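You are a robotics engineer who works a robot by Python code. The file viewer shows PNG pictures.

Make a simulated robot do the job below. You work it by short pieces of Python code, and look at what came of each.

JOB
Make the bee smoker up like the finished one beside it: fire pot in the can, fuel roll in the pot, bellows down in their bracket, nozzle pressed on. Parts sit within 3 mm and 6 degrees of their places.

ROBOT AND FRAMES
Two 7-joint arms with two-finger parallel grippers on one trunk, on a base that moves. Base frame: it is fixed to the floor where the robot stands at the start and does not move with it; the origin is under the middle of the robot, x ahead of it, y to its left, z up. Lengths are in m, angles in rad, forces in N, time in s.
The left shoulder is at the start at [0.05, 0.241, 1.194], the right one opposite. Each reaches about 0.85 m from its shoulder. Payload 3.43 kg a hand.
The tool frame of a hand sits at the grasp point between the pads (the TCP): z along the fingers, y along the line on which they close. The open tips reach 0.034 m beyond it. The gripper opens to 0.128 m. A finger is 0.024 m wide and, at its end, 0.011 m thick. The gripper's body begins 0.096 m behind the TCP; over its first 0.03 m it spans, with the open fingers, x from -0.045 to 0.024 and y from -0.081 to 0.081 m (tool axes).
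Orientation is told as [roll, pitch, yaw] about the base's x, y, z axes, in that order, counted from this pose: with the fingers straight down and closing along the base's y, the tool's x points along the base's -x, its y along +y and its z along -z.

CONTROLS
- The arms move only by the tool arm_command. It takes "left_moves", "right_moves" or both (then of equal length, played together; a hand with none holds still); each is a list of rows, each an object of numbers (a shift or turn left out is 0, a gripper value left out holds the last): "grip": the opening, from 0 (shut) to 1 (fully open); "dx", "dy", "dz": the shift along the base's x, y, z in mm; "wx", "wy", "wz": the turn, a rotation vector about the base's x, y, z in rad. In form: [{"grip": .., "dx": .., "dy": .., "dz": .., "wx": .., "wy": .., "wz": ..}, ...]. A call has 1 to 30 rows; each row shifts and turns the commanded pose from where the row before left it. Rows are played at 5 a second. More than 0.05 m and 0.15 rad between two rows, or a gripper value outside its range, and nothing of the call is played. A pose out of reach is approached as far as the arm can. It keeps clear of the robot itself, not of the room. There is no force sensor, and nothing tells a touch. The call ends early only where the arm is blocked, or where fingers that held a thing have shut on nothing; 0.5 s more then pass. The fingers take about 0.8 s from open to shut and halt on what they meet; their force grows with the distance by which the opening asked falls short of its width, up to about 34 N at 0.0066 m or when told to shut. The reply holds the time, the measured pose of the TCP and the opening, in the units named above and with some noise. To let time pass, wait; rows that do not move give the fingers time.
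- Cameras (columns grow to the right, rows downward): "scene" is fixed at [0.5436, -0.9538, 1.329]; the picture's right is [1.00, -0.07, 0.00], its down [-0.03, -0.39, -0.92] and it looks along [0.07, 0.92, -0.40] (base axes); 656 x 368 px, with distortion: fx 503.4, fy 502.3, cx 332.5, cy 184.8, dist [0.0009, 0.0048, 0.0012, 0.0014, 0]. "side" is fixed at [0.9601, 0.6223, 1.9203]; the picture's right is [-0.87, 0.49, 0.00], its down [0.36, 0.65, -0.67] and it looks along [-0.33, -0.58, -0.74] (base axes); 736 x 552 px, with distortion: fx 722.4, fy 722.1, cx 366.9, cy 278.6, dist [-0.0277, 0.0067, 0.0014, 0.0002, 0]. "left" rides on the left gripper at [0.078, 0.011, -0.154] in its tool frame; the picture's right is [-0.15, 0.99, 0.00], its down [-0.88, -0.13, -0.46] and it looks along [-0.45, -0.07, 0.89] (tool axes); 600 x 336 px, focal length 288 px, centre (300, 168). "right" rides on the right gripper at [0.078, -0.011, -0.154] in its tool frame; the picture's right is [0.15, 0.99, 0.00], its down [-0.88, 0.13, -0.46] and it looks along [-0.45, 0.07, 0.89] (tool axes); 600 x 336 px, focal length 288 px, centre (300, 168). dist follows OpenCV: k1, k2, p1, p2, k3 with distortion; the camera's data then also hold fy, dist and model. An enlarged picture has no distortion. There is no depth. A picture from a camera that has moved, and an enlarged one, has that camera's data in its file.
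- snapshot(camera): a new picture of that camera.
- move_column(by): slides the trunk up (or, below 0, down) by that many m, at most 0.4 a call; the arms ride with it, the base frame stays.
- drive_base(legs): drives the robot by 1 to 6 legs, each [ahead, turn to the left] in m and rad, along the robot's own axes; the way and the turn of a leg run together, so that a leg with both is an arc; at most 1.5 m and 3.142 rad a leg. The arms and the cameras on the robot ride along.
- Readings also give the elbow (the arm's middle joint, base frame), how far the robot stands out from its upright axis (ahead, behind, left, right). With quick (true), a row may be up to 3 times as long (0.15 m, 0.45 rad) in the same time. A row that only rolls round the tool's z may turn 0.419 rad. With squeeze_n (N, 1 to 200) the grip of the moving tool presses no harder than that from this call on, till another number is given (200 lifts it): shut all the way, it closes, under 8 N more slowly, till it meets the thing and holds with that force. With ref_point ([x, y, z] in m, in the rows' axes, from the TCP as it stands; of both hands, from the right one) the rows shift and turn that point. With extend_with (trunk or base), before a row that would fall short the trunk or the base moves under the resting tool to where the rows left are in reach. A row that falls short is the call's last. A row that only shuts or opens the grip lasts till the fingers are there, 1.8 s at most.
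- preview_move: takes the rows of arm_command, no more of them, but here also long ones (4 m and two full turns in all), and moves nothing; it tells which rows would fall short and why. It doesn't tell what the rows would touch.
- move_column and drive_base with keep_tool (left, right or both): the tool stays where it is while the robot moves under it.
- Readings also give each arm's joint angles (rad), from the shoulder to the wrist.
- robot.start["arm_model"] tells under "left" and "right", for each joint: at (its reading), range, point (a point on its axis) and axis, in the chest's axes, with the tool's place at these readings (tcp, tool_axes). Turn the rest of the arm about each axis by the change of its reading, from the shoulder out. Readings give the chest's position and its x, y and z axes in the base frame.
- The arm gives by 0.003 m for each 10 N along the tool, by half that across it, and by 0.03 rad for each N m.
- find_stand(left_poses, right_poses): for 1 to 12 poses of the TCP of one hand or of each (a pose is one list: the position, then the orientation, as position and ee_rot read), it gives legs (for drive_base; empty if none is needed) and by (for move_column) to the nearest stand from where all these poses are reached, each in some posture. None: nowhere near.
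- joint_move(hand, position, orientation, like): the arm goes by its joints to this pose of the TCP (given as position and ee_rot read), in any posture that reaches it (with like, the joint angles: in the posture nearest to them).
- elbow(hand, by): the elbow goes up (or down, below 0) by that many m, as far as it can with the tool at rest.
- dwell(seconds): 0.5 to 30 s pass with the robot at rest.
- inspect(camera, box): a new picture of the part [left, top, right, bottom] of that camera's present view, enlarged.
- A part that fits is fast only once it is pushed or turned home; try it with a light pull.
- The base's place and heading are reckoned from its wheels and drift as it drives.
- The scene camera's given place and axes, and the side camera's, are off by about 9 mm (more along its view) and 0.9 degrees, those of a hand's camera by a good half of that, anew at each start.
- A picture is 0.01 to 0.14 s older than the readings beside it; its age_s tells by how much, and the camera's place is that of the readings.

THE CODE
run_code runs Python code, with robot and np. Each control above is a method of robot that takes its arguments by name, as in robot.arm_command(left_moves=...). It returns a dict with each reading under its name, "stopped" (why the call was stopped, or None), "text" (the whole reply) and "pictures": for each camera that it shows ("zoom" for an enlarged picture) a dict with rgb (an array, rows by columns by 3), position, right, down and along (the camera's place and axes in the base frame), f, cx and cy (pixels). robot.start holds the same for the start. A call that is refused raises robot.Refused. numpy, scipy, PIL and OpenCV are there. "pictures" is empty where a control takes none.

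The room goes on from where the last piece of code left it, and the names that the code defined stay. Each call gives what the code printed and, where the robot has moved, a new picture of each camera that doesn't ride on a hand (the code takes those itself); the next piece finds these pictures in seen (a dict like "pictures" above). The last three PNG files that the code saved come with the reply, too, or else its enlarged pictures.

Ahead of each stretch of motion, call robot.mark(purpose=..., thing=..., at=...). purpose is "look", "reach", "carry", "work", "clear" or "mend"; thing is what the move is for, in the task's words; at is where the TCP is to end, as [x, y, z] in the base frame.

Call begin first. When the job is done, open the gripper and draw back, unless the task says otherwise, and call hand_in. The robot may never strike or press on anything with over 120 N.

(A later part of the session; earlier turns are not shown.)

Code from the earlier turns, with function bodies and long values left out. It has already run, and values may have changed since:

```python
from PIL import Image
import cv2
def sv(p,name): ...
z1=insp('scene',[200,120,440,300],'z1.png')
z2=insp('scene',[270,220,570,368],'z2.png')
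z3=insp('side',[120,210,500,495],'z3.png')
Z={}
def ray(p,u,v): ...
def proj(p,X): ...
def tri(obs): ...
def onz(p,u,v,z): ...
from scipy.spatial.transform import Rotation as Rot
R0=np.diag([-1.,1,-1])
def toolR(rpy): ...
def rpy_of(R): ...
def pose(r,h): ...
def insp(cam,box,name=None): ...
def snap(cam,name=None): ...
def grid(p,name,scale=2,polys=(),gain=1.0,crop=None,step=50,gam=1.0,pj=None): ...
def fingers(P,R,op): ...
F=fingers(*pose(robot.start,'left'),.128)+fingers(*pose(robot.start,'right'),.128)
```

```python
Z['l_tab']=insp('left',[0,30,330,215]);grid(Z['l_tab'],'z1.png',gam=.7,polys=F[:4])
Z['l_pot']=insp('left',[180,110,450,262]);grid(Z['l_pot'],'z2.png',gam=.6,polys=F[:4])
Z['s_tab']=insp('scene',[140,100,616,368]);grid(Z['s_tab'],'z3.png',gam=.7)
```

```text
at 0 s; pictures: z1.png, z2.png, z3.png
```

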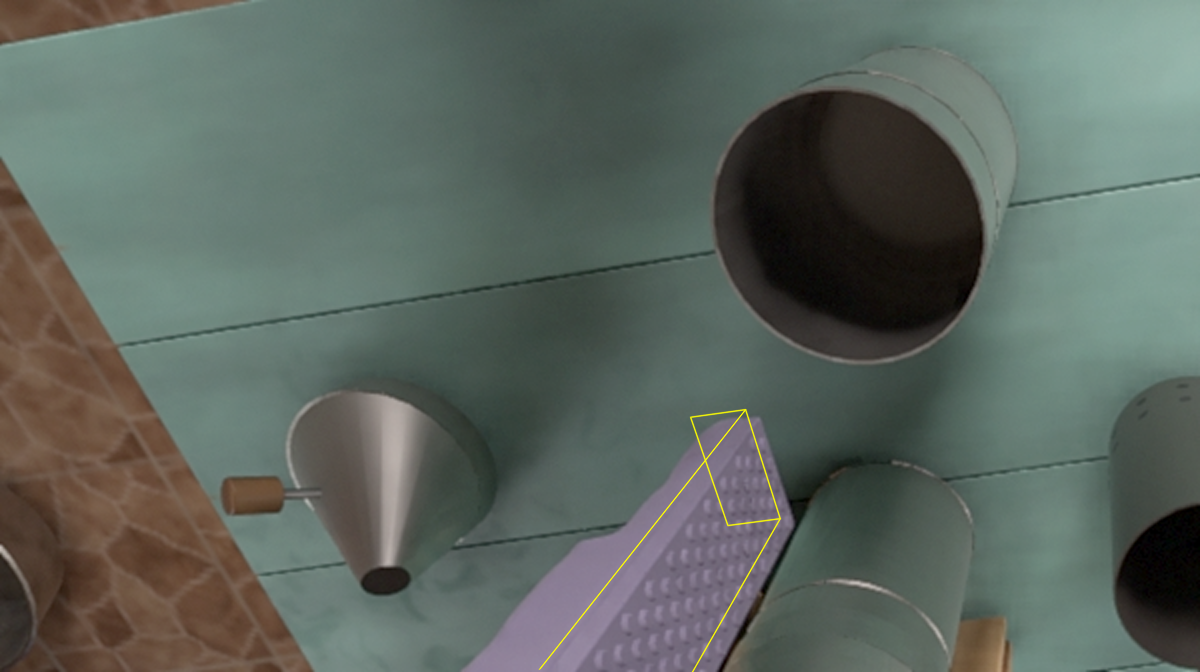

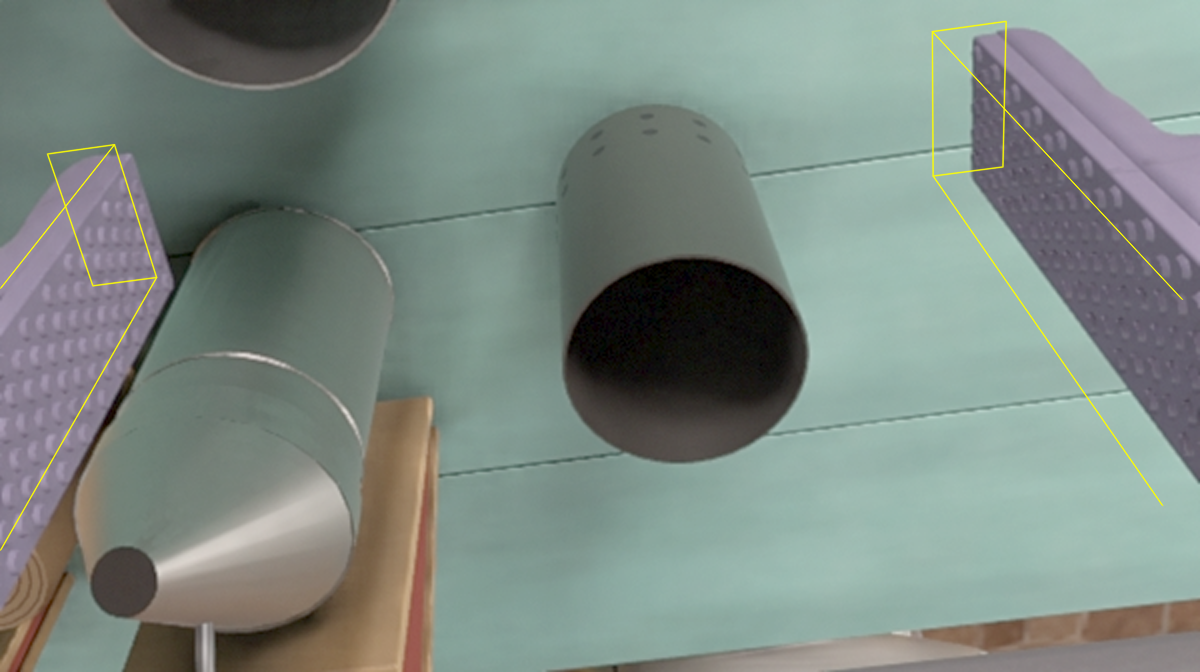

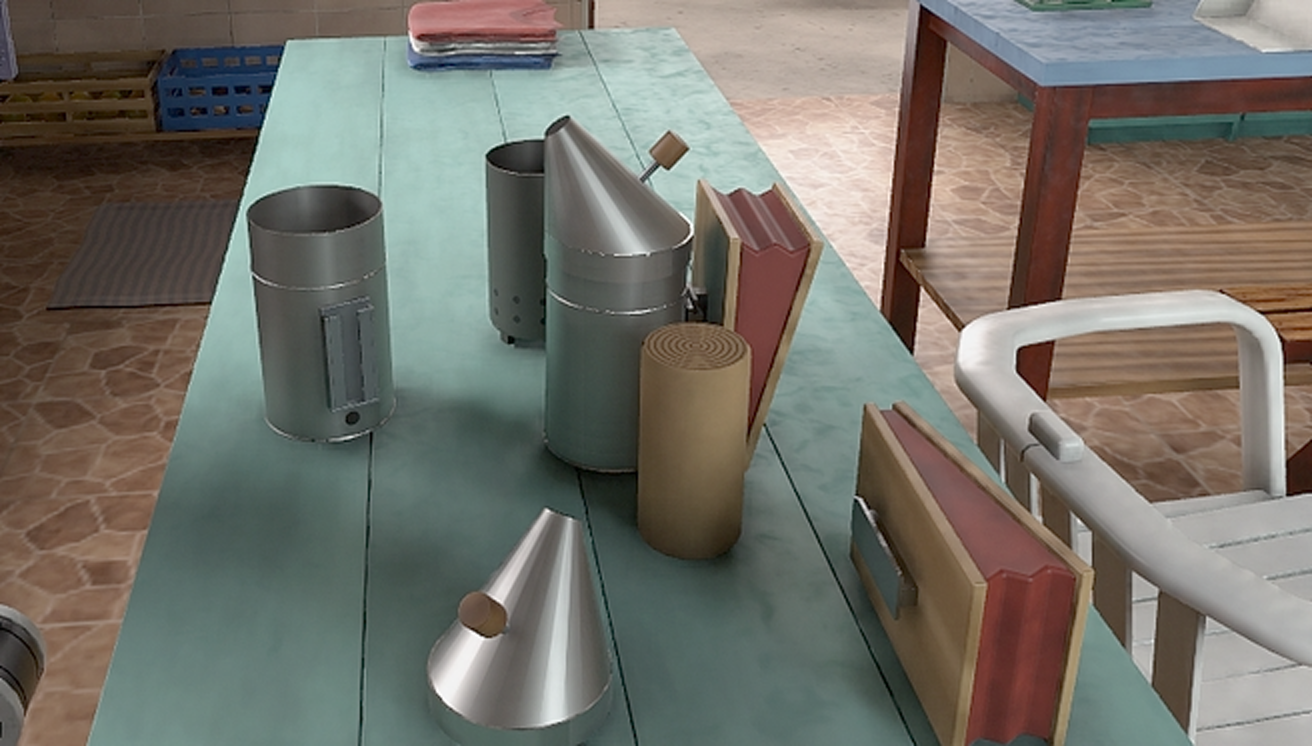

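```python
from scipy.optimize import least_squares
for k in Z: Z[k].setdefault('cam',{'s':'scene','d':'side','l':'left','r':'right'}[k[0]])
z1['cam']='scene';z2['cam']='scene';z3['cam']='side'; Z['s_1']=z1;Z['s_2']=z2;Z['d_3']=z3
V={}  # variables
for c in('scene','side','left','right'): V[c]=np.zeros(6)
def cor(p,V_=None):
    e=(V_ or V)[p['cam']]
    R=np.stack([p['right'],p['down'],p['along']],1); U,_,Wt=np.linalg.svd(R);R=U@Wt
    R2=R@Rot.from_rotvec(e[3:]).as_matrix()
    return dict(position=np.array(p['position'])+R@e[:3],right=R2[:,0],down=R2[:,1],along=R2[:,2],f=p['f'],cx=p['cx'],cy=p['cy'])
def cproj(p,X): return proj(cor(p),X)
def ctri(obs): return tri([(cor(p),u,v) for p,u,v in obs])
def conz(p,u,v,z): return onz(cor(p),u,v,z)
def grid(p,name,scale=2,polys=(),gain=1.0,crop=None,gam=1.0):
    im=np.clip(255*(np.asarray(p['rgb']).astype(float)*gain/255)**gam,0,255).astype(np.uint8)
    x0,y0=0,0
    if crop: x0,y0,x1,y1=crop; im=im[y0:y1,x0:x1]
    im=cv2.resize(im,None,fx=scale,fy=scale,interpolation=cv2.INTER_CUBIC)
    for pl in polys:
        q=(cproj(p,pl)-[x0,y0])*scale-.5
        q=np.clip(q,-1e5,1e5)
        if len(q)==1: cv2.circle(im,tuple(int(round(a*16)) for a in q[0]),48,(255,255,0),1,cv2.LINE_AA,4)
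        else: cv2.polylines(im,[np.round(q*16).astype(np.int32)],False,(255,255,0),1,cv2.LINE_AA,4)
    Image.fromarray(im).save(name)
PL,RL=pose(robot.start,'left');PR,RR=pose(robot.start,'right')
def tip(P,R,wx,sy,op=.128): return P+R@np.array([-wx*.012,sy*op/2,.034])
OB=[] # (kind,img,u,v,fn,sigma m)
def fixed(img,u,v,X,s=.0007): OB.append(('p',img,u,v,lambda V,X=X:X,s))
def pt(img,u,v,name,s=.0005):
    OB.append(('p',img,u,v,(lambda V,n=name:V[n]) if isinstance(name,str) else name,s))
fixed('s_rf',707/2,279/2,tip(PR,RR,-1,1));fixed('s_rf',893/2,274/2,tip(PR,RR,1,1));fixed('s_rf',596/2,594/2,tip(PR,RR,1,-1))
fixed('s_lf',767/2,344/2,tip(PL,RL,1,1));fixed('s_lf',726/2,477/2,tip(PL,RL,1,-1))
fixed('d_lf',353/2,295/2,tip(PL,RL,1,-1));fixed('d_lf',510/2,230/2,tip(PL,RL,-1,-1));fixed('d_lf',976/2,993/2,tip(PL,RL,1,1))
fixed('d_rf',377/2,626/2,tip(PR,RR,1,-1));fixed('d_rf',502/2,582/2,tip(PR,RR,-1,-1))
# hand-camera points in tool frame
def camT(h):
    s=1 if h=='left' else -1
    return np.array([.078,.011*s,-.154])
fixed('r_tab',505/2,174/2,tip(PR,RR,-1,-1));fixed('r_tab',506/2,289/2,tip(PR,RR,1,-1));fixed('r_tab',1186/2,272/2,tip(PR,RR,-1,1))
fixed('l_pot',132/2,153/2,tip(PL,RL,-1,-1));fixed('l_pot',175/2,286/2,tip(PL,RL,1,-1));fixed('l_pot',973/2,37/2,tip(PL,RL,-1,1));fixed('l_pot',972/2,180/2,tip(PL,RL,1,1))
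V['tab']=np.array([.775,0,.35,.49,.63,.77,.92,-.46,.9]) # H,yaw,x0..x4,y0,y1
def tp(V,i,y):
    t=V['tab'];c,s=np.cos(t[1]),np.sin(t[1]);x=t[2+i];return np.array([c*x-s*y,s*x+c*y,t[0]])
def tc(i,j): return lambda V:tp(V,i,V['tab'][7+j])
pt('d_tab',1343/2,227/2,tc(0,0));pt('d_tab',1055/2,340/2,tc(1,0));pt('d_tab',743/2,460/2,tc(2,0));pt('d_tab',62/2,721/2,tc(4,0))
pt('r_tab',367/2,48/2,tc(0,0),.001);pt('r_tab',399/2,539/2,tc(2,0),.001)
pt('l_tab',119/2,346/2,tc(1,0),.001);pt('l_tab',257/2,575/2,tc(2,0),.001)
pt('s_tab',286/2,40/2,tc(0,1),.002);pt('s_tab',385/2,37/2,tc(1,1),.002);pt('s_tab',579/2,30/2,tc(3,1),.002);pt('s_tab',676/2,27/2,tc(4,1),.002)
def ln(img,u,v,i,s=.0007): OB.append(('l',img,u,v,lambda V,i=i:(tp(V,i,0),tp(V,i,1)),s))
for a in [('s_tab',360/2,744/2,1),('s_tab',636/2,744/2,2),('s_tab',914/2,744/2,3),('s_tab',88/2,744/2,0),('s_can',374.5,370,1),('s_can',387.5,2,1),('s_bel',273,371,3),
 ('d_can',1,53,1),('d_can',368,548,1),('d_can',735,478,0),('d_fin',295,548,3),('d_fin',594,490,2),('l_tab',1198/2,177/2,1),('l_pot',968/2,146/2,2),('l_pot',1125/2,391/2,3),('l_pot',442/2,476/2,3),('l_pot',1198/2,599/2,4),('r_tab',1108/2,413/2,1),('r_tab',1198/2,630/2,2)]: ln(*a)
def newpt(name,obs,s=.0005):
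    V[name]=ctri([(Z[i],u,v) for i,u,v in obs])[0]
    for i,u,v in obs: pt(i,u,v,name,s)
newpt('fsp',[('s_fin',208,35),('d_fin',506,49.5),('l_pot',124/2,582/2)])
newpt('roll',[('s_fin',333,233.5),('d_fin',275,81.5)])
newpt('nsp',[('d_noz',329.5,210.5),('l_tab',386/2,580/2),('r_tab',633/2,638/2)])
newpt('b1',[('s_bel',343,210),('d_bel',301,47)],.001);newpt('b2',[('s_bel',451,197),('d_bel',173,102)],.001)
newpt('b3',[('s_bel',231,28),('d_bel',454,339)],.001);newpt('b4',[('s_bel',261,27),('d_bel',409,355)],.001)
def circ(img,pts,fn,sc=1,s=.0007):
    for u,v in pts: OB.append(('c',img,u/sc,v/sc,fn,s))
V['can']=np.array([.455,0,.946,.05]); V['pot']=np.array([.632,.119,.93,.043])
circ('s_can',[(223,60),(391,43),(307,19),(300,81),(250,31),(360,69)],lambda V:V['can'])
circ('d_can',[(250,150),(516,155),(380,47),(385,252)],lambda V:V['can'])
circ('l_tab',[(713,205),(865,364),(987,245),(835,87)],lambda V:V['can'],2)
circ('l_pot',[(563,360),(808,355),(688,256),(682,463)],lambda V:V['pot'],2)
circ('d_3',[(467,385),(577,385),(522,338),(522,431)],lambda V:V['pot'])
circ('s_fin',[(143,65),(190,48),(185,80)],lambda V:V['pot'])
def res1(o,V,C):
    kind,img,u,v,fn,s=o
    if img not in C: C[img]=cor(Z[img],V)
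    c=C[img];O,d=ray(c,u,v);m=fn(V)
    if kind=='p':
        w=m-O;e=w-d*(w@d);return np.array([e@c['right'],e@c['down']])
    if kind=='l':
        n=np.cross(m[1]-m[0],d);n/=np.linalg.norm(n);return np.array([(m[0]-O)@n])
    if kind=='c':
        X=O+d*(m[2]-O[2])/d[2];r=X[:2]-m[:2];rn=np.linalg.norm(r);r=r/rn
        t=np.array([-r[1],r[0],0]);n=np.cross(t,d);n/=np.linalg.norm(n)
        return np.array([(rn-m[3])*abs(n[:2]@r)])
    if kind=='v': # silhouette of vertical cylinder
        dd=d[:2]/np.linalg.norm(d[:2]);w=m[:2]-O[:2];return np.array([abs(w[0]*dd[1]-w[1]*dd[0])-m[3]])
def solve(keys=None,obs=None,verbose=True):
    keys=keys or list(V);obs=obs or OB;sz=np.cumsum([0]+[len(V[k]) for k in keys])
    def un(x):
        W=dict(V);W.update({k:x[sz[i]:sz[i+1]] for i,k in enumerate(keys)});return W
    def f(x):
        W=un(x);C={};r=[res1(o,W,C)/o[5] for o in obs]
        for c in('scene','side'): r.append(W[c]/np.array([.005,.005,.008,.01,.01,.01]))
        for c in('left','right'): r.append(W[c]/np.array([.003,.003,.005,.006,.006,.006]))
        return np.concatenate(r)
    s=least_squares(f,np.concatenate([V[k] for k in keys]),x_scale=.01,loss='soft_l1',f_scale=2)
    V.update(un(s.x));sd=np.sqrt(np.diag(np.linalg.pinv(s.jac.T@s.jac)))
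    if verbose:
        for i,k in enumerate(keys): print(k,V[k],'+-',sd[sz[i]:sz[i+1]])
        for o in obs:
            r=res1(o,V,{})
            if np.abs(r).max()>1.5*o[5]: print(o[:4],r*1000)
        print('cost',s.cost,len(s.fun))
solve()
```

```text
scene [ 0.0006 -0.0016 -0.0013  0.0015  0.003   0.014 ] +- [0.0017 0.0013 0.0017 0.0013 0.0017 0.0017]
side [ 0.0045 -0.0007  0.0082 -0.0059 -0.0006 -0.0016] +- [0.0021 0.0018 0.0027 0.0016 0.0017 0.0015]
left [-0.004  -0.0027  0.0036 -0.0067 -0.002  -0.0002] +- [0.0006 0.0007 0.0008 0.0023 0.0021 0.0014]
right [ 0.0027 -0.0024  0.0072  0.0062 -0.0023 -0.0016] +- [0.0008 0.0008 0.0012 0.0028 0.0029 0.002 ]
tab [ 0.7811  0.0064  0.3419  0.4899  0.6393  0.7885  0.9374 -0.459   1.1196] +- [0.0014 0.0014 0.001  0.0007 0.0008 0.0011 0.0013 0.0016 0.0073]
fsp [ 0.6308 -0.0625  1.0298] +- [0.0006 0.0006 0.0007]
roll [ 0.7065 -0.185   0.9212] +- [0.0008 0.0009 0.0009]
nsp [ 0.6099 -0.2957  0.8758] +- [0.0008 0.0011 0.0012]
b1 [ 0.8082 -0.4047  0.8971] +- [0.0013 0.0015 0.0014]
b2 [ 0.8653 -0.4001  0.8973] +- [0.0014 0.0015 0.0014]
b3 [ 0.8081 -0.2246  0.8962] +- [0.0012 0.0014 0.0013]
b4 [ 0.8265 -0.2255  0.8963] +- [0.0013 0.0014 0.0013]
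can [0.4582 0.0023 0.9507 0.0495] +- [0.0005 0.0006 0.0006 0.0003]
pot [0.6329 0.1186 0.9422 0.0439] +- [0.0007 0.0007 0.0008 0.0003]
cost 18.214717500285964 158
at 0 s; pictures: none, as the robot has not moved
```

```python
Z['s_base']=insp('scene',[0,100,330,368]);grid(Z['s_base'],'z1.png',gam=.6)
Z['d_base']=insp('side',[440,170,736,552]);grid(Z['d_base'],'z2.png',gam=.6)
grid(Z['r0'],'z3.png',gam=.7)
print('crate',conz(Z['d_tab'],408/2,303/2,0),conz(Z['d_tab'],955/2,110/2,0),'pillar',conz(Z['d_tab'],1140/2,157/2,0),conz(Z['d_tab'],1293/2,102/2,0))
```

```text
crate [ 0.5851 -1.4703  0.    ] [ 0.1282 -1.4702  0.    ] pillar [ 0.025  -1.3484  0.    ] [-0.1121 -1.3476  0.    ]
at 0 s; pictures: z1.png, z2.png, z3.png
```

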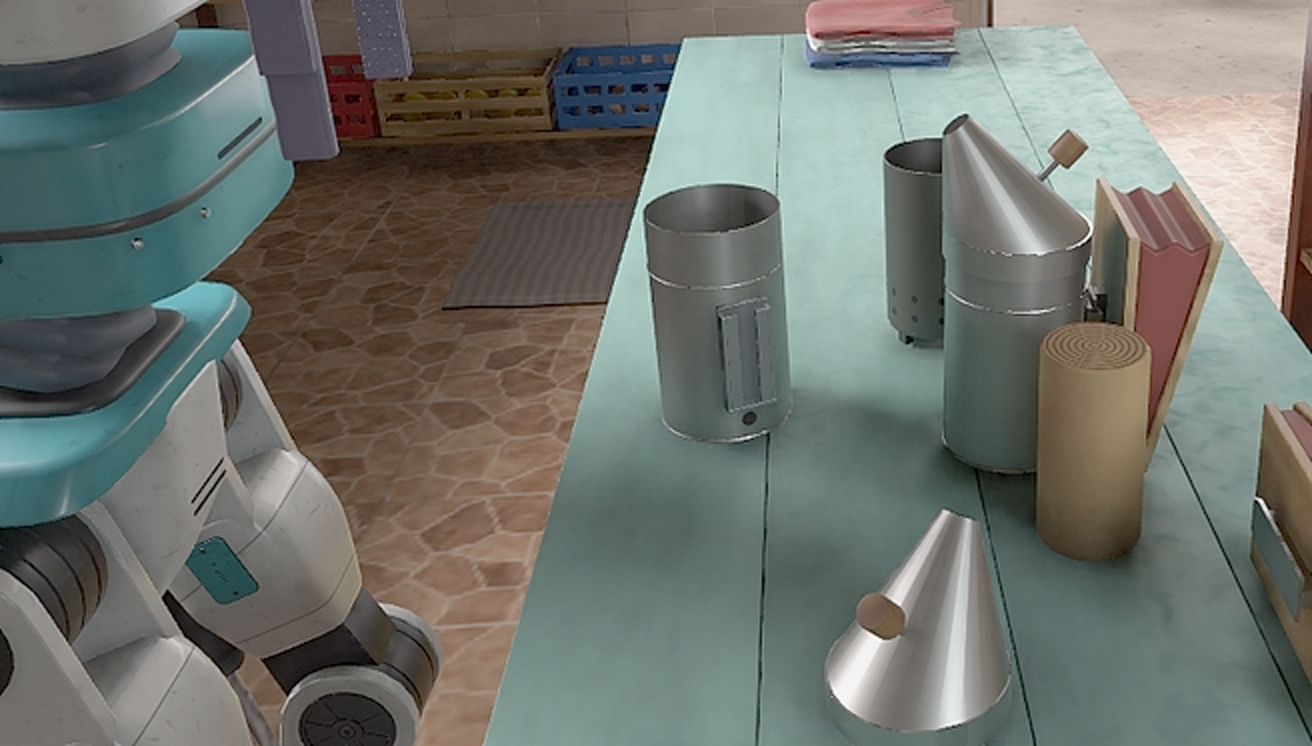

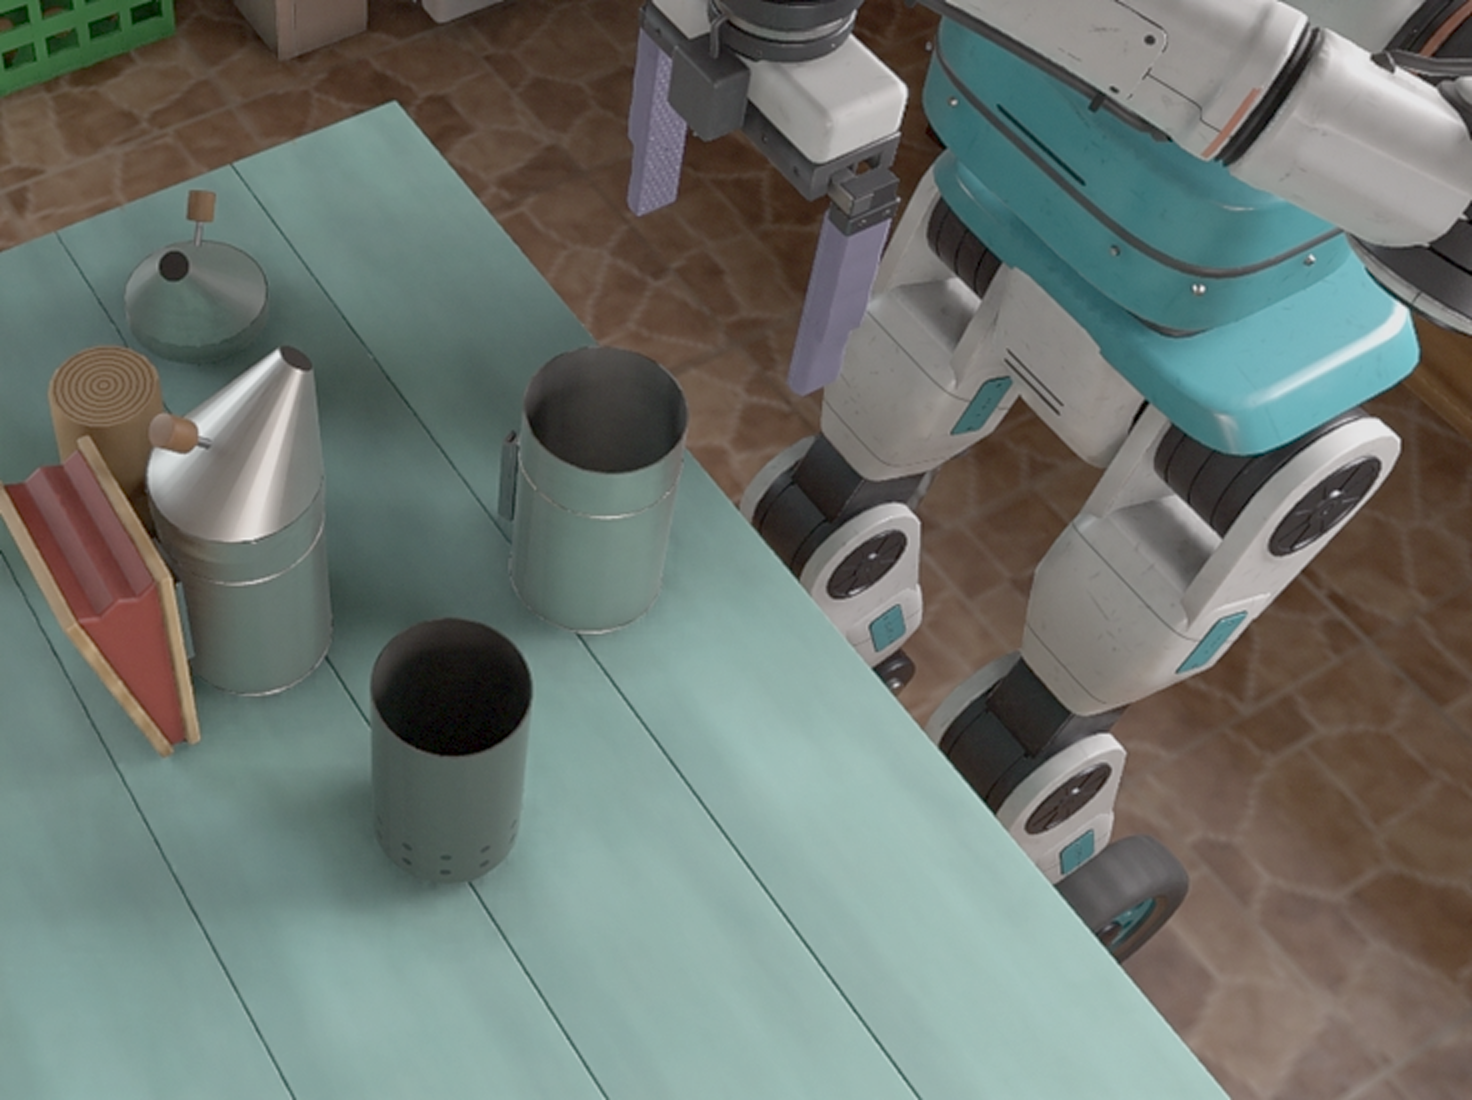

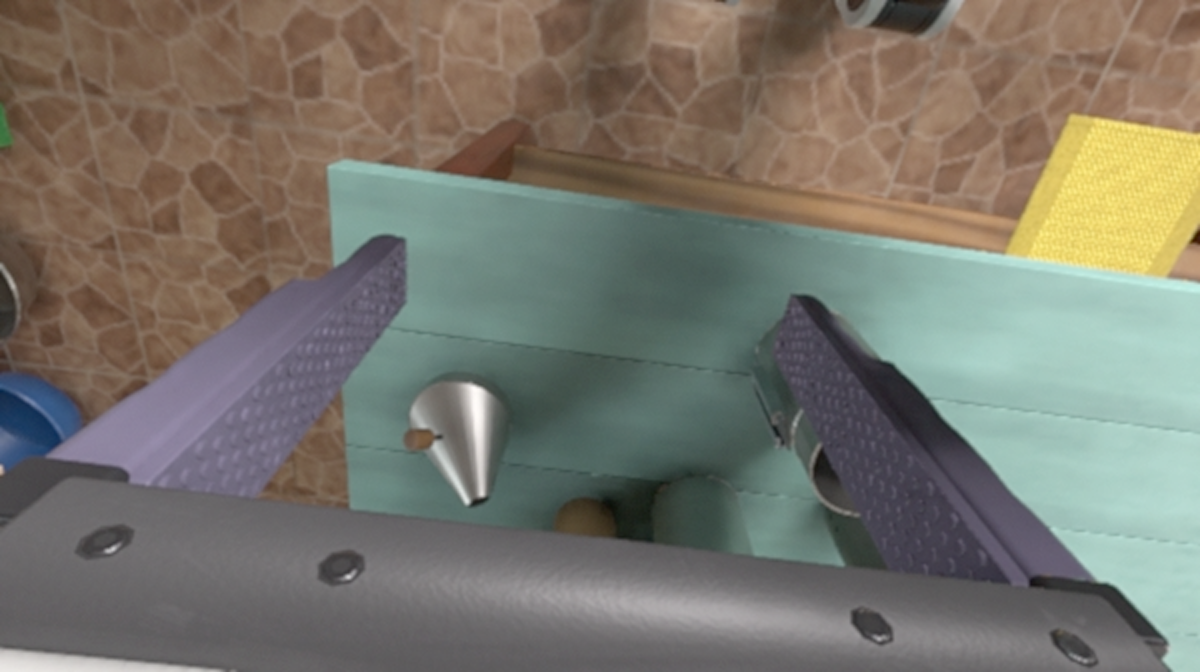

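```python
def ony(p,u,v,y):
    o,d=ray(cor(p),u,v);return o+d*(y-o[1])/d[1]
def onx(p,u,v,x):
    o,d=ray(cor(p),u,v);return o+d*(x-o[0])/d[0]
for y in(.08,.1,.12,.14): print('knee in',ony(Z['s_base'],348/2,732/2,y))
for y in(.18,.2,.22,.24): print('knee out',ony(Z['d_base'],1068/2,800/2,y), 'hip',ony(Z['d_base'],1325/2,505/2,y))
for z in(.35,.4,.45,.5): print('knee front',conz(Z['r0'],450,15,z))
print('wheel',conz(Z['d_base'],1115/2,930/2,.1),conz(Z['d_base'],1185/2,880/2,.13))
print('waist screw',ony(Z['s_base'],206/2,213/2,-.1),ony(Z['d_base'],1115/2,251/2,.1),ony(Z['s_base'],206/2,213/2,-.12),ony(Z['d_base'],1115/2,251/2,.12))
for y in(.18,.2,.22): print('hip corner',ony(Z['d_base'],1230/2,450/2,y),ony(Z['s_base'],250/2,310/2,y))
print('leg foot',conz(Z['r0'],255,59,0),conz(Z['r0'],266,62,0))
for z in(0,.1,.2,.3,.4): print('shelf',conz(Z['r0'],258,73,z),'yellow',conz(Z['r0'],535,57,z),conz(Z['r0'],503,127,z))
def Rfrom(z,y):
    z=np.array(z,float);z/=np.linalg.norm(z);y=np.array(y,float);y-=z*(y@z);y/=np.linalg.norm(y);return np.stack([np.cross(y,z),y,z],1)
def P6(P,R): return [float(a) for a in list(P)+list(rpy_of(R))]
for tilt in(0,15,30,45):
  for s in(1,-1):
    t=np.radians(tilt);R=Rfrom([0,np.cos(t),-np.sin(t)],[s,0,0])
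    print(tilt,s,robot.find_stand(right_poses=[P6([.835,-.38,.85],R)])['text'])
```

```text
knee in [0.0853 0.08   0.4201]
knee in [0.0764 0.1    0.4025]
knee in [0.0675 0.12   0.3849]
knee in [0.0587 0.14   0.3673]
knee out [0.0811 0.18   0.4169] hip [-0.0602  0.18    0.7216]
knee out [0.1208 0.2    0.4851] hip [-0.0141  0.2     0.7759]
knee out [0.1605 0.22   0.5533] hip [0.0321 0.22   0.8302]
knee out [0.2002 0.24   0.6215] hip [0.0782 0.24   0.8845]
knee front [0.1371 0.1795 0.35  ]
knee front [0.1415 0.1572 0.4   ]
knee front [0.1459 0.1348 0.45  ]
knee front [0.1503 0.1125 0.5   ]
wheel [-0.0509  0.2108  0.1   ] [-0.1252  0.2119  0.13  ]
waist screw [ 0.15   -0.1     1.0016] [0.1727 0.1    1.0319] [ 0.1592 -0.12    1.0093] [0.2028 0.12   1.0659]
hip corner [0.099  0.18   0.8853] [0.0386 0.18   0.8019]
hip corner [0.1379 0.2    0.9322] [0.0296 0.2    0.7926]
hip corner [0.1768 0.22   0.979 ] [0.0207 0.22   0.7833]
leg foot [ 0.3818 -0.4102  0.    ] [ 0.3869 -0.3634  0.    ]
shelf [ 0.4363 -0.3931  0.    ] yellow [0.2021 0.744  0.    ] [0.509  0.7525 0.    ]
shelf [ 0.4194 -0.3811  0.1   ] yellow [0.2035 0.6675 0.1   ] [0.4865 0.6754 0.1   ]
shelf [ 0.4025 -0.369   0.2   ] yellow [0.2048 0.5911 0.2   ] [0.4639 0.5983 0.2   ]
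shelf [ 0.3856 -0.3569  0.3   ] yellow [0.2062 0.5146 0.3   ] [0.4414 0.5212 0.3   ]
shelf [ 0.3687 -0.3448  0.4   ] yellow [0.2075 0.4382 0.4   ] [0.4188 0.4441 0.4   ]
code11:20: UserWarning: Gimbal lock detected. Setting third angle to zero since it is not possible to uniquely determine all angles.
  print(tilt,s,robot.find_stand(right_poses=[P6([.835,-.38,.85],R)])['text'])
0 1 legs: [[0.0, -0.895], [0.9605, 0.0], [0.0, 0.895]]
by: -0.1
0 -1 legs: [[0.0, -0.895], [0.9605, 0.0], [0.0, 0.895]]
by: -0.1
15 1 legs: [[0.0, -0.895], [0.9605, 0.0], [0.0, 0.895]]
by: -0.1
15 -1 legs: [[0.0, -0.838], [1.009, 0.0], [0.0, 0.838]]
by: 0.0
30 1 legs: [[0.0, -0.96], [0.9155, 0.0], [0.0, 0.96]]
by: -0.2
30 -1 legs: [[0.0, -0.96], [0.9155, 0.0], [0.0, 0.96]]
by: -0.2
45 1 legs: [[0.0, -0.895], [0.9605, 0.0], [0.0, 1.157]]
by: 0.0
45 -1 legs: [[0.0, -0.895], [0.9605, 0.0], [0.0, 1.157]]
by: 0.0
at 0 s; pictures: scene, side
```

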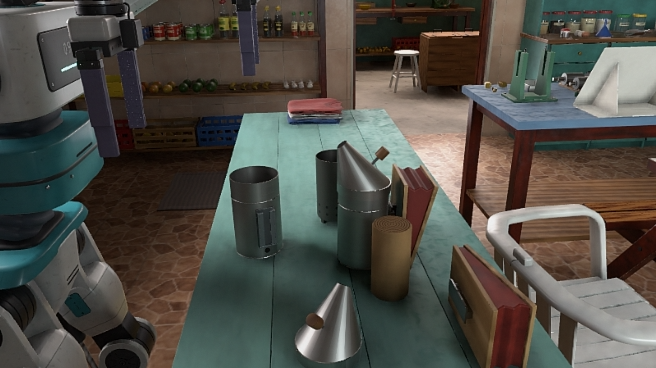

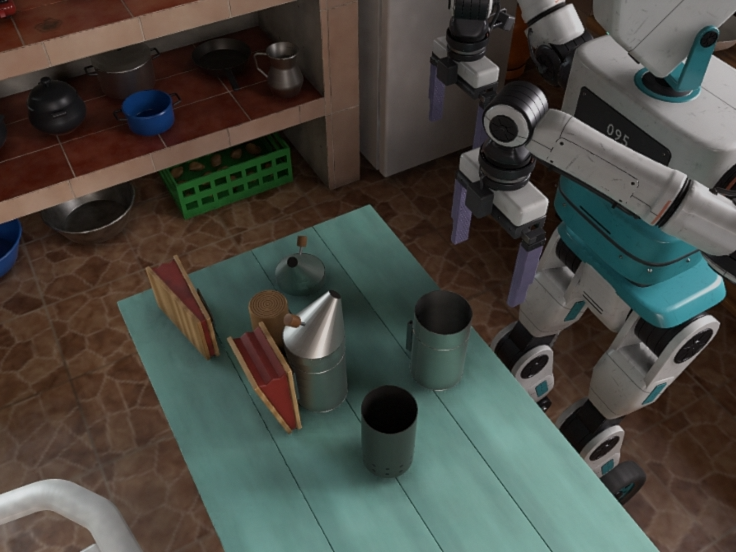

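```python
Z['s_br']=insp('scene',[210,198,320,260]);grid(Z['s_br'],'z1.png',gam=.55,scale=3,crop=(130,0,480,373))
Z['s_tg']=insp('scene',[410,268,520,330]);grid(Z['s_tg'],'z2.png',gam=.55,scale=3,crop=(150,0,500,373))
Z['s_fb']=insp('scene',[340,158,450,220]);grid(Z['s_fb'],'z3.png',gam=.55,scale=2)
```

```text
at 0 s; pictures: z1.png, z2.png, z3.png
```

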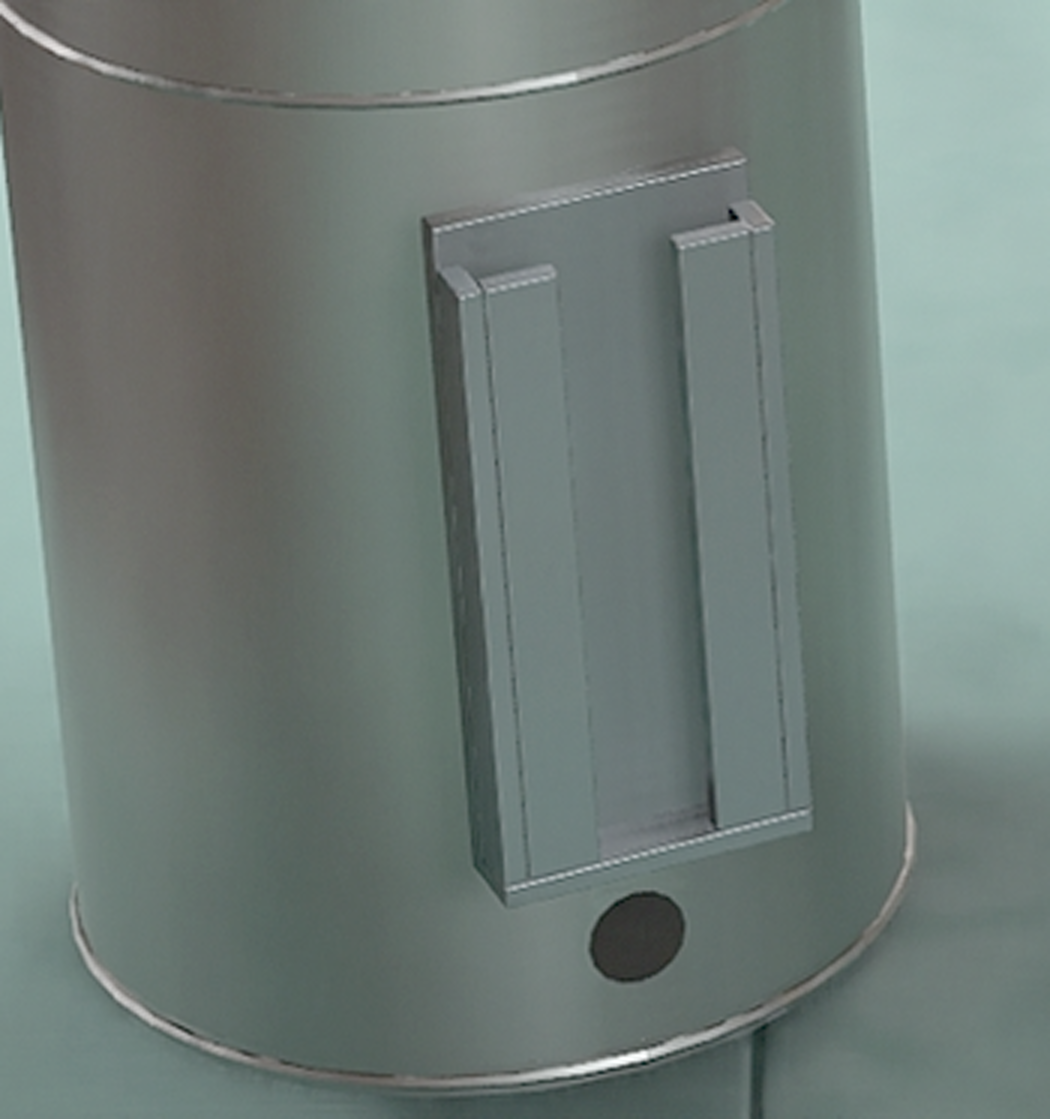

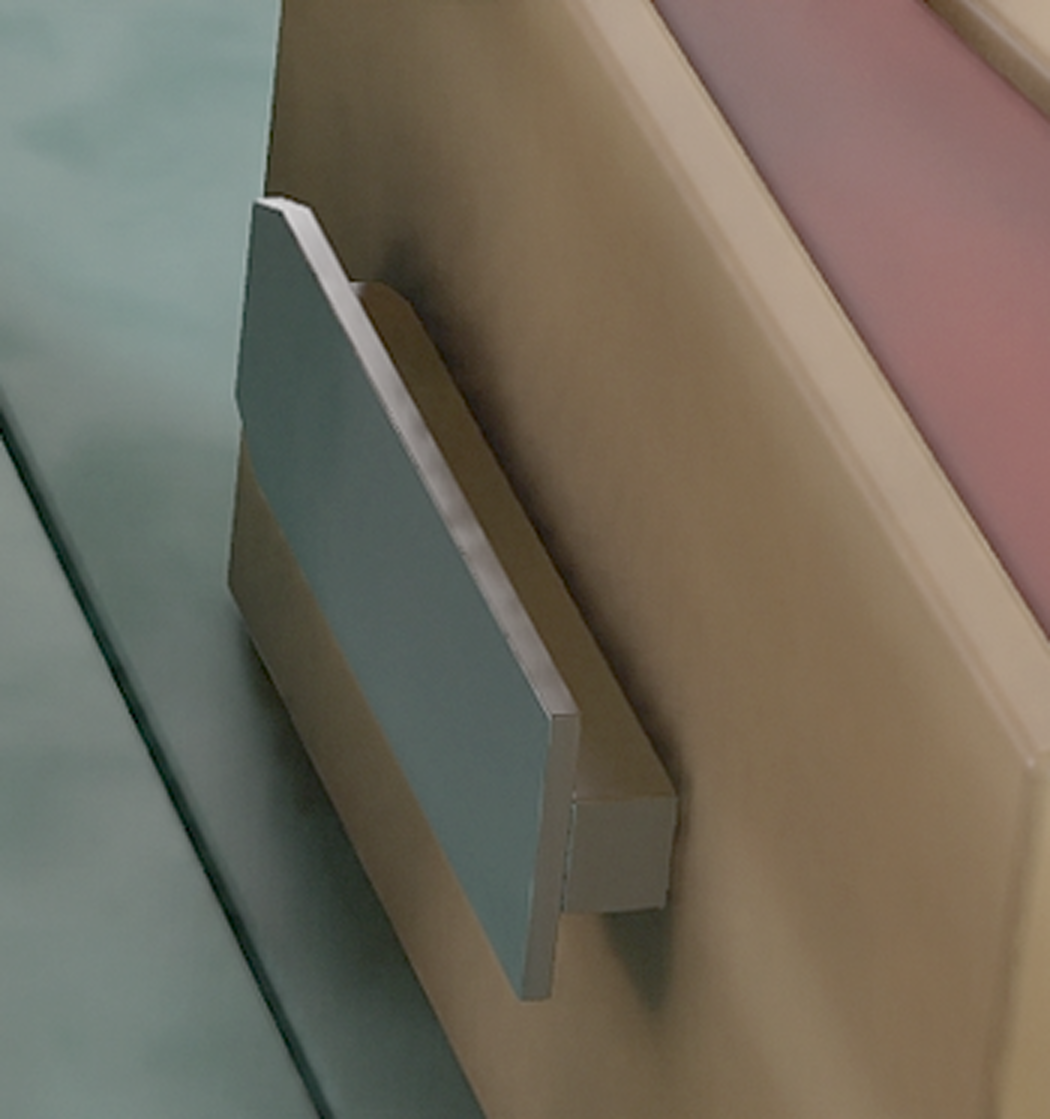

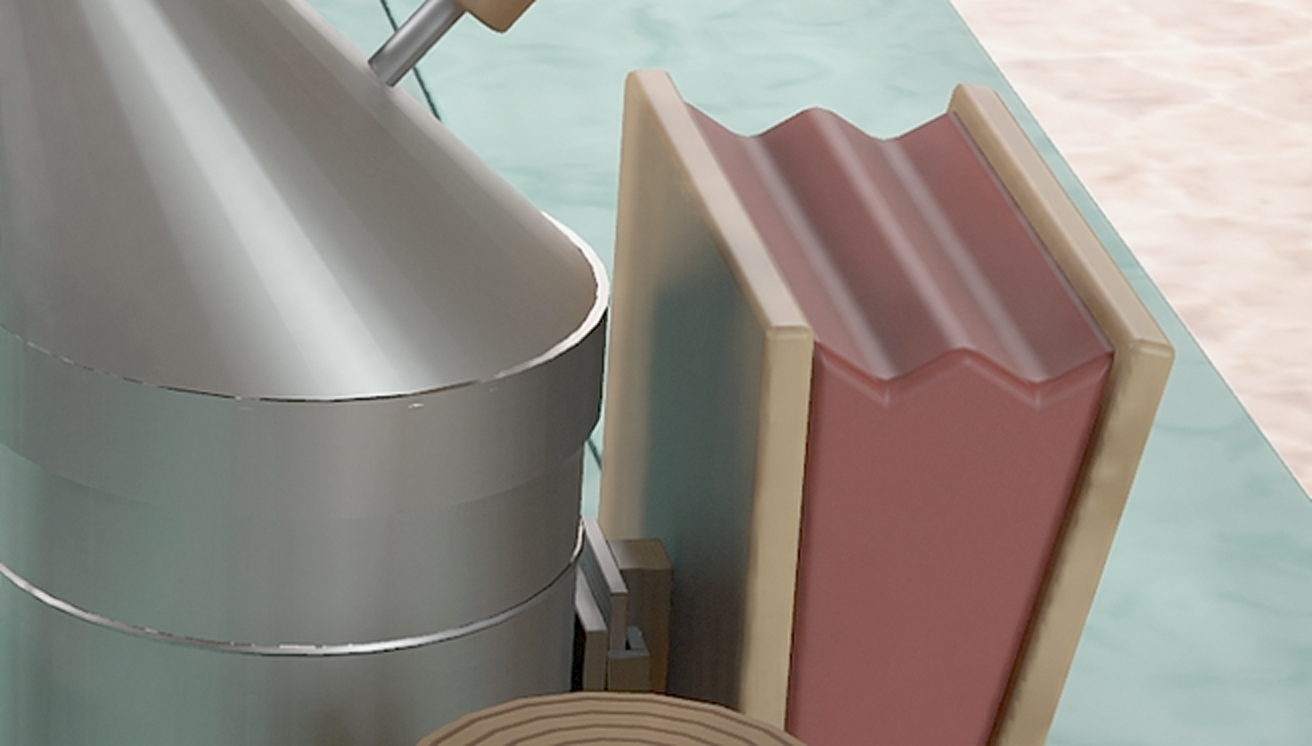

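```python
Z['d_br']=insp('side',[360,295,483,387]);grid(Z['d_br'],'z1.png',gam=.5,scale=4,crop=(200,120,450,370))
Z['d_tg']=insp('side',[135,262,258,354]);grid(Z['d_tg'],'z2.png',gam=.5,scale=4,crop=(280,130,560,400))
Z['r_br']=insp('right',[335,175,435,231]);grid(Z['r_br'],'z3.png',gam=.55,scale=2)
```

```text
at 0 s; pictures: z1.png, z2.png, z3.png
```

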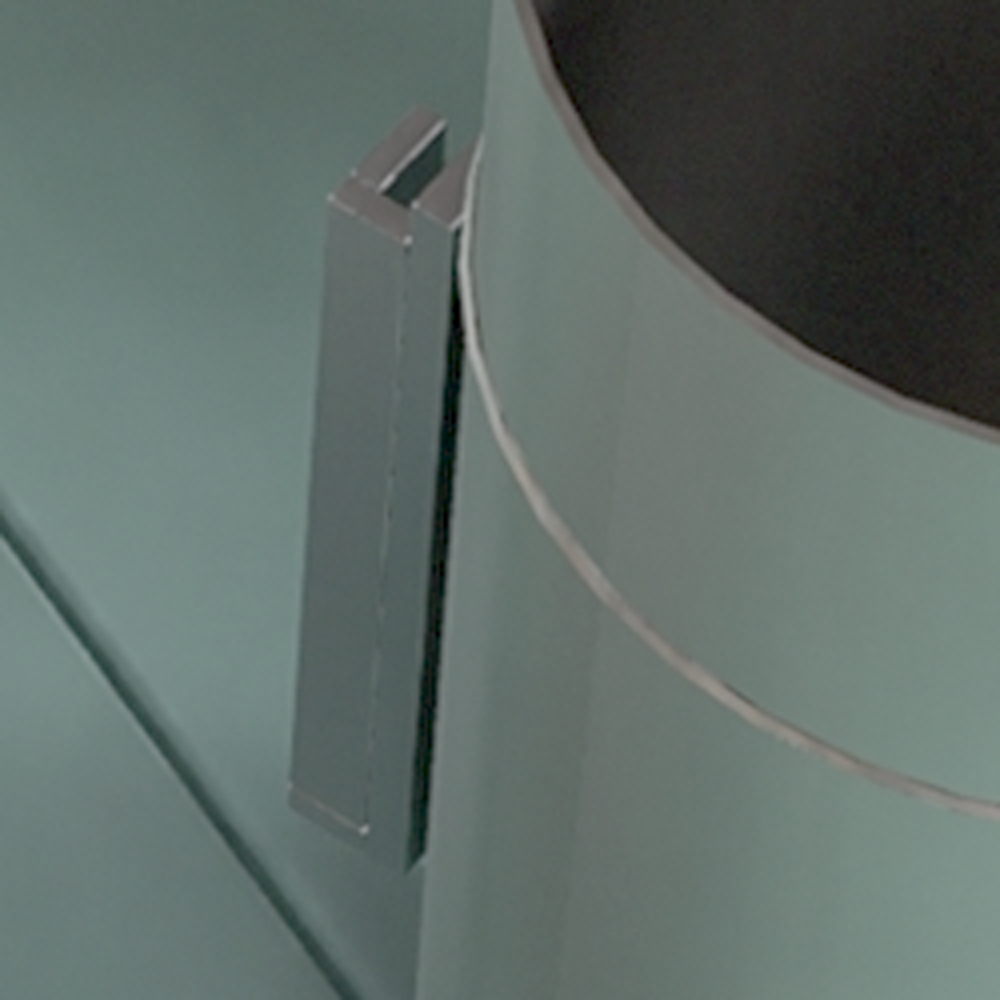

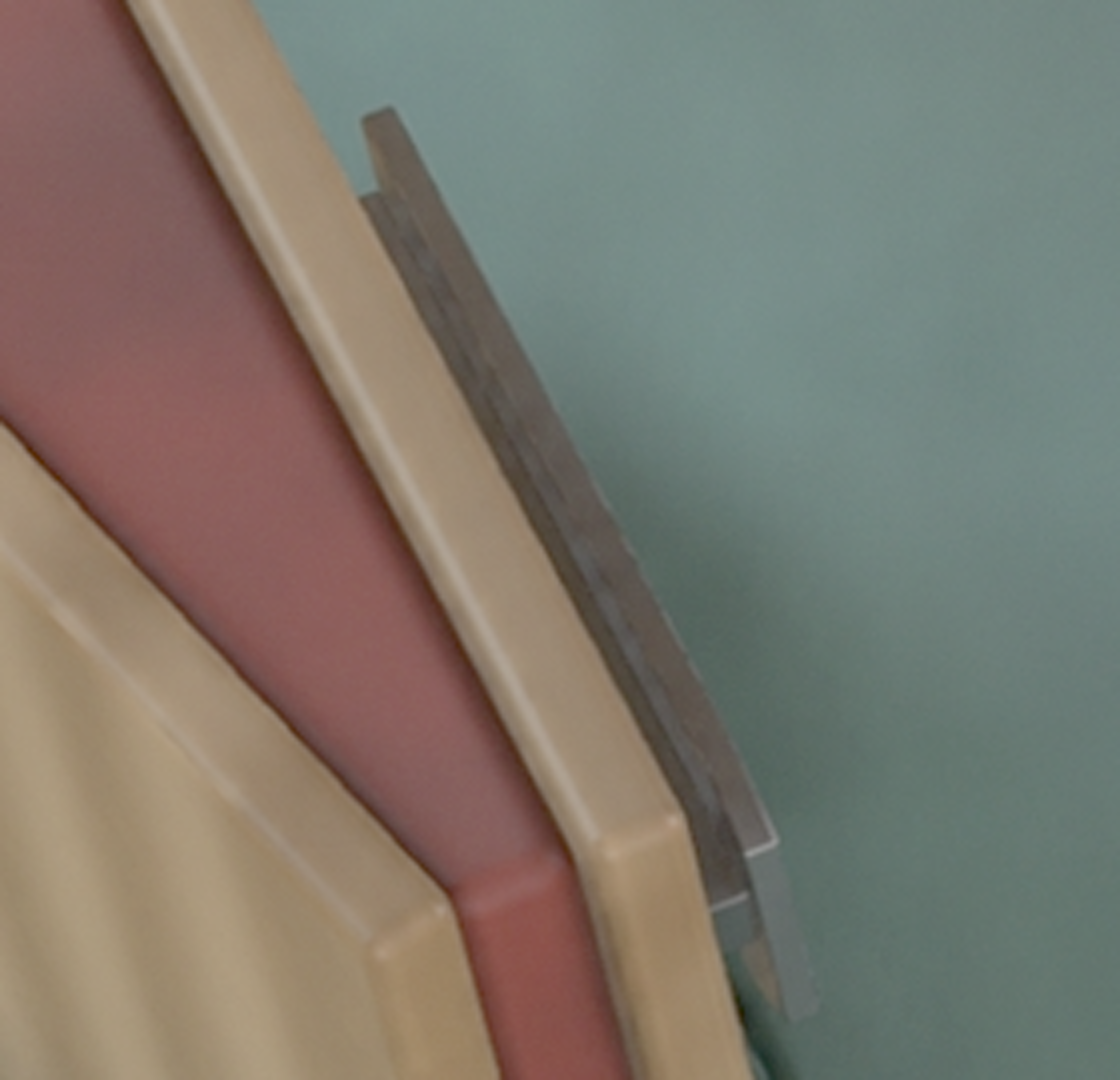

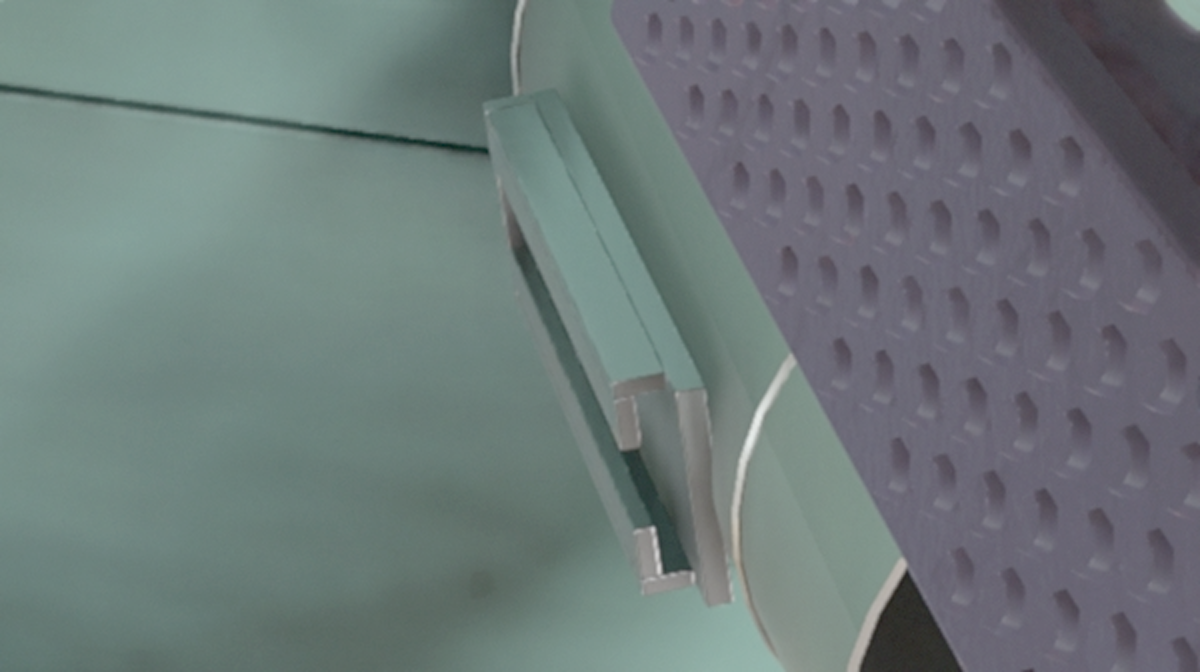

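```python
V['br']=np.array([-1.08,.049,.053,.058,.061,.02,.017,.008,.805,.808,.895,.902])
BN=dict(r0=1,r1=2,r2=3,r3=4,wo=5,wi=6,wl=7,z0=8,zf=9,zt=10,zb=11)
def brp(r,s,w,z):
    def f(V):
        b=V['br'];n=np.array([np.cos(b[0]),np.sin(b[0]),0]);t=np.array([-n[1],n[0],0])
        return np.array([V['can'][0],V['can'][1],b[BN[z]]])+n*b[BN[r]]+t*s*b[BN[w]]
    return f
for a,u,v in [(('r1',-1,'wo','zb'),433,231),(('r1',1,'wo','zb'),746,162),(('r0',-1,'wo','zb'),422,216),(('r3',-1,'wo','zt'),458,298),(('r3',-1,'wi','zt'),483,292),(('r3',-1,'wl','zt'),556,277),(('r3',1,'wl','zt'),678,249),(('r3',1,'wi','zt'),751,232),(('r3',1,'wo','zt'),774,226),(('r2',1,'wl','zt'),671,236),(('r3',-1,'wo','z0'),507,909),(('r3',1,'wo','z0'),811,827),(('r3',-1,'wo','zf'),505,891),(('r3',1,'wo','zf'),811,809)]:
    pt('s_br',130+u/3,v/3,brp(*a),.0007)
for a,u,v in [(('r3',1,'wo','zt'),329,198),(('r1',1,'wo','zt'),408,245),(('r2',1,'wl','zt'),446,121),(('r2',1,'wi','zt'),381,190),(('r1',1,'wo','zb'),412,206),(('r0',1,'wo','zb'),452,229),(('r3',1,'wo','z0'),289,803),(('r0',1,'wo','z0'),407,873),(('r1',1,'wo','zf'),364,833)]:
    pt('d_br',200+u/4,120+v/4,brp(*a),.0007)
for a,u,v in [(('r3',-1,'wo','zt'),612,385),(('r1',-1,'wo','zt'),662,372),(('r3',1,'wo','zt'),643,596),(('r1',1,'wo','zt'),694,585),(('r3',-1,'wl','zt'),620,451),(('r2',-1,'wl','zt'),641,447),(('r3',1,'wl','zt'),634,530),(('r2',1,'wl','zt'),654,526),(('r1',-1,'wo','zb'),677,392),(('r0',-1,'wo','zb'),705,388),(('r1',1,'wo','zb'),708,606),(('r3',-1,'wo','z0'),483,104)]:
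    pt('r_br',u/2,v/2,brp(*a),.0007)
solve(verbose=False)
for k in('tab','can','pot','br','roll'):print(k,V[k])
print([ (o[1],np.round(res1(o,V,{})*1000,1)) for o in OB if np.abs(res1(o,V,{})).max()>.001])
S=Z['s_tg'];D=Z['d_tg']
for nm,a,b in [('u1 front up',(553,715),(392,104)),('u1 back up',(578,713),(361,119)),('u0 front up',(255,202),(777,841)),('u0 back up',(279,197),(746,854)),('u0 front low',(236,396),(821,1008))]:
    print(nm,ctri([(S,150+a[0]/3,a[1]/3),(D,280+b[0]/4,130+b[1]/4)]))
X=ctri([(S,150+553/3,715/3),(D,280+392/4,130+104/4)])[0]
for a in[(553,715),(578,713),(523,999),(549,998),(677,796),(665,906)]: print(a,ony(S,150+a[0]/3,a[1]/3,X[1]))
for k in('b1','b2','b3','b4'):print(V[k])
```

```text
tab [ 0.7804  0.0066  0.3416  0.4897  0.6391  0.7885  0.9374 -0.4597  1.1223]
can [0.4581 0.0023 0.9508 0.0495]
pot [0.6328 0.1186 0.9423 0.0438]
br [-1.1697  0.0489  0.0529  0.0575  0.0602  0.0185  0.0157  0.0071  0.8138  0.8161  0.8907  0.8957]
roll [ 0.7064 -0.1849  0.9213]
[('s_tab', array([-2. ,  0.1]))]
u1 front up (array([ 0.7924, -0.3412,  0.8547]), [4.598337931077696e-05, 4.598337931070507e-05])
u1 back up (array([ 0.7949, -0.341 ,  0.8545]), [0.00028511358283907716, 0.0002851135828391747])
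u0 front up (array([ 0.7921, -0.2574,  0.8504]), [0.00012748234788243564, 0.00012748234788237042])
u0 back up (array([ 0.7946, -0.2571,  0.8506]), [0.0002701718330239813, 0.0002701718330239344])
u0 front low (array([ 0.792 , -0.2575,  0.8288]), [0.00011154266023971034, 0.00011154266023969784])
(553, 715) [ 0.7923 -0.3412  0.8547]
(578, 713) [ 0.7945 -0.3412  0.8547]
(523, 999) [ 0.7925 -0.3412  0.8249]
(549, 998) [ 0.7948 -0.3412  0.8248]
(677, 796) [ 0.804  -0.3412  0.8454]
(665, 906) [ 0.8041 -0.3412  0.8339]
[ 0.8082 -0.4045  0.8972]
[ 0.8653 -0.3999  0.8973]
[ 0.8081 -0.2245  0.8963]
[ 0.8264 -0.2254  0.8964]
at 0 s; pictures: none, as the robot has not moved
```

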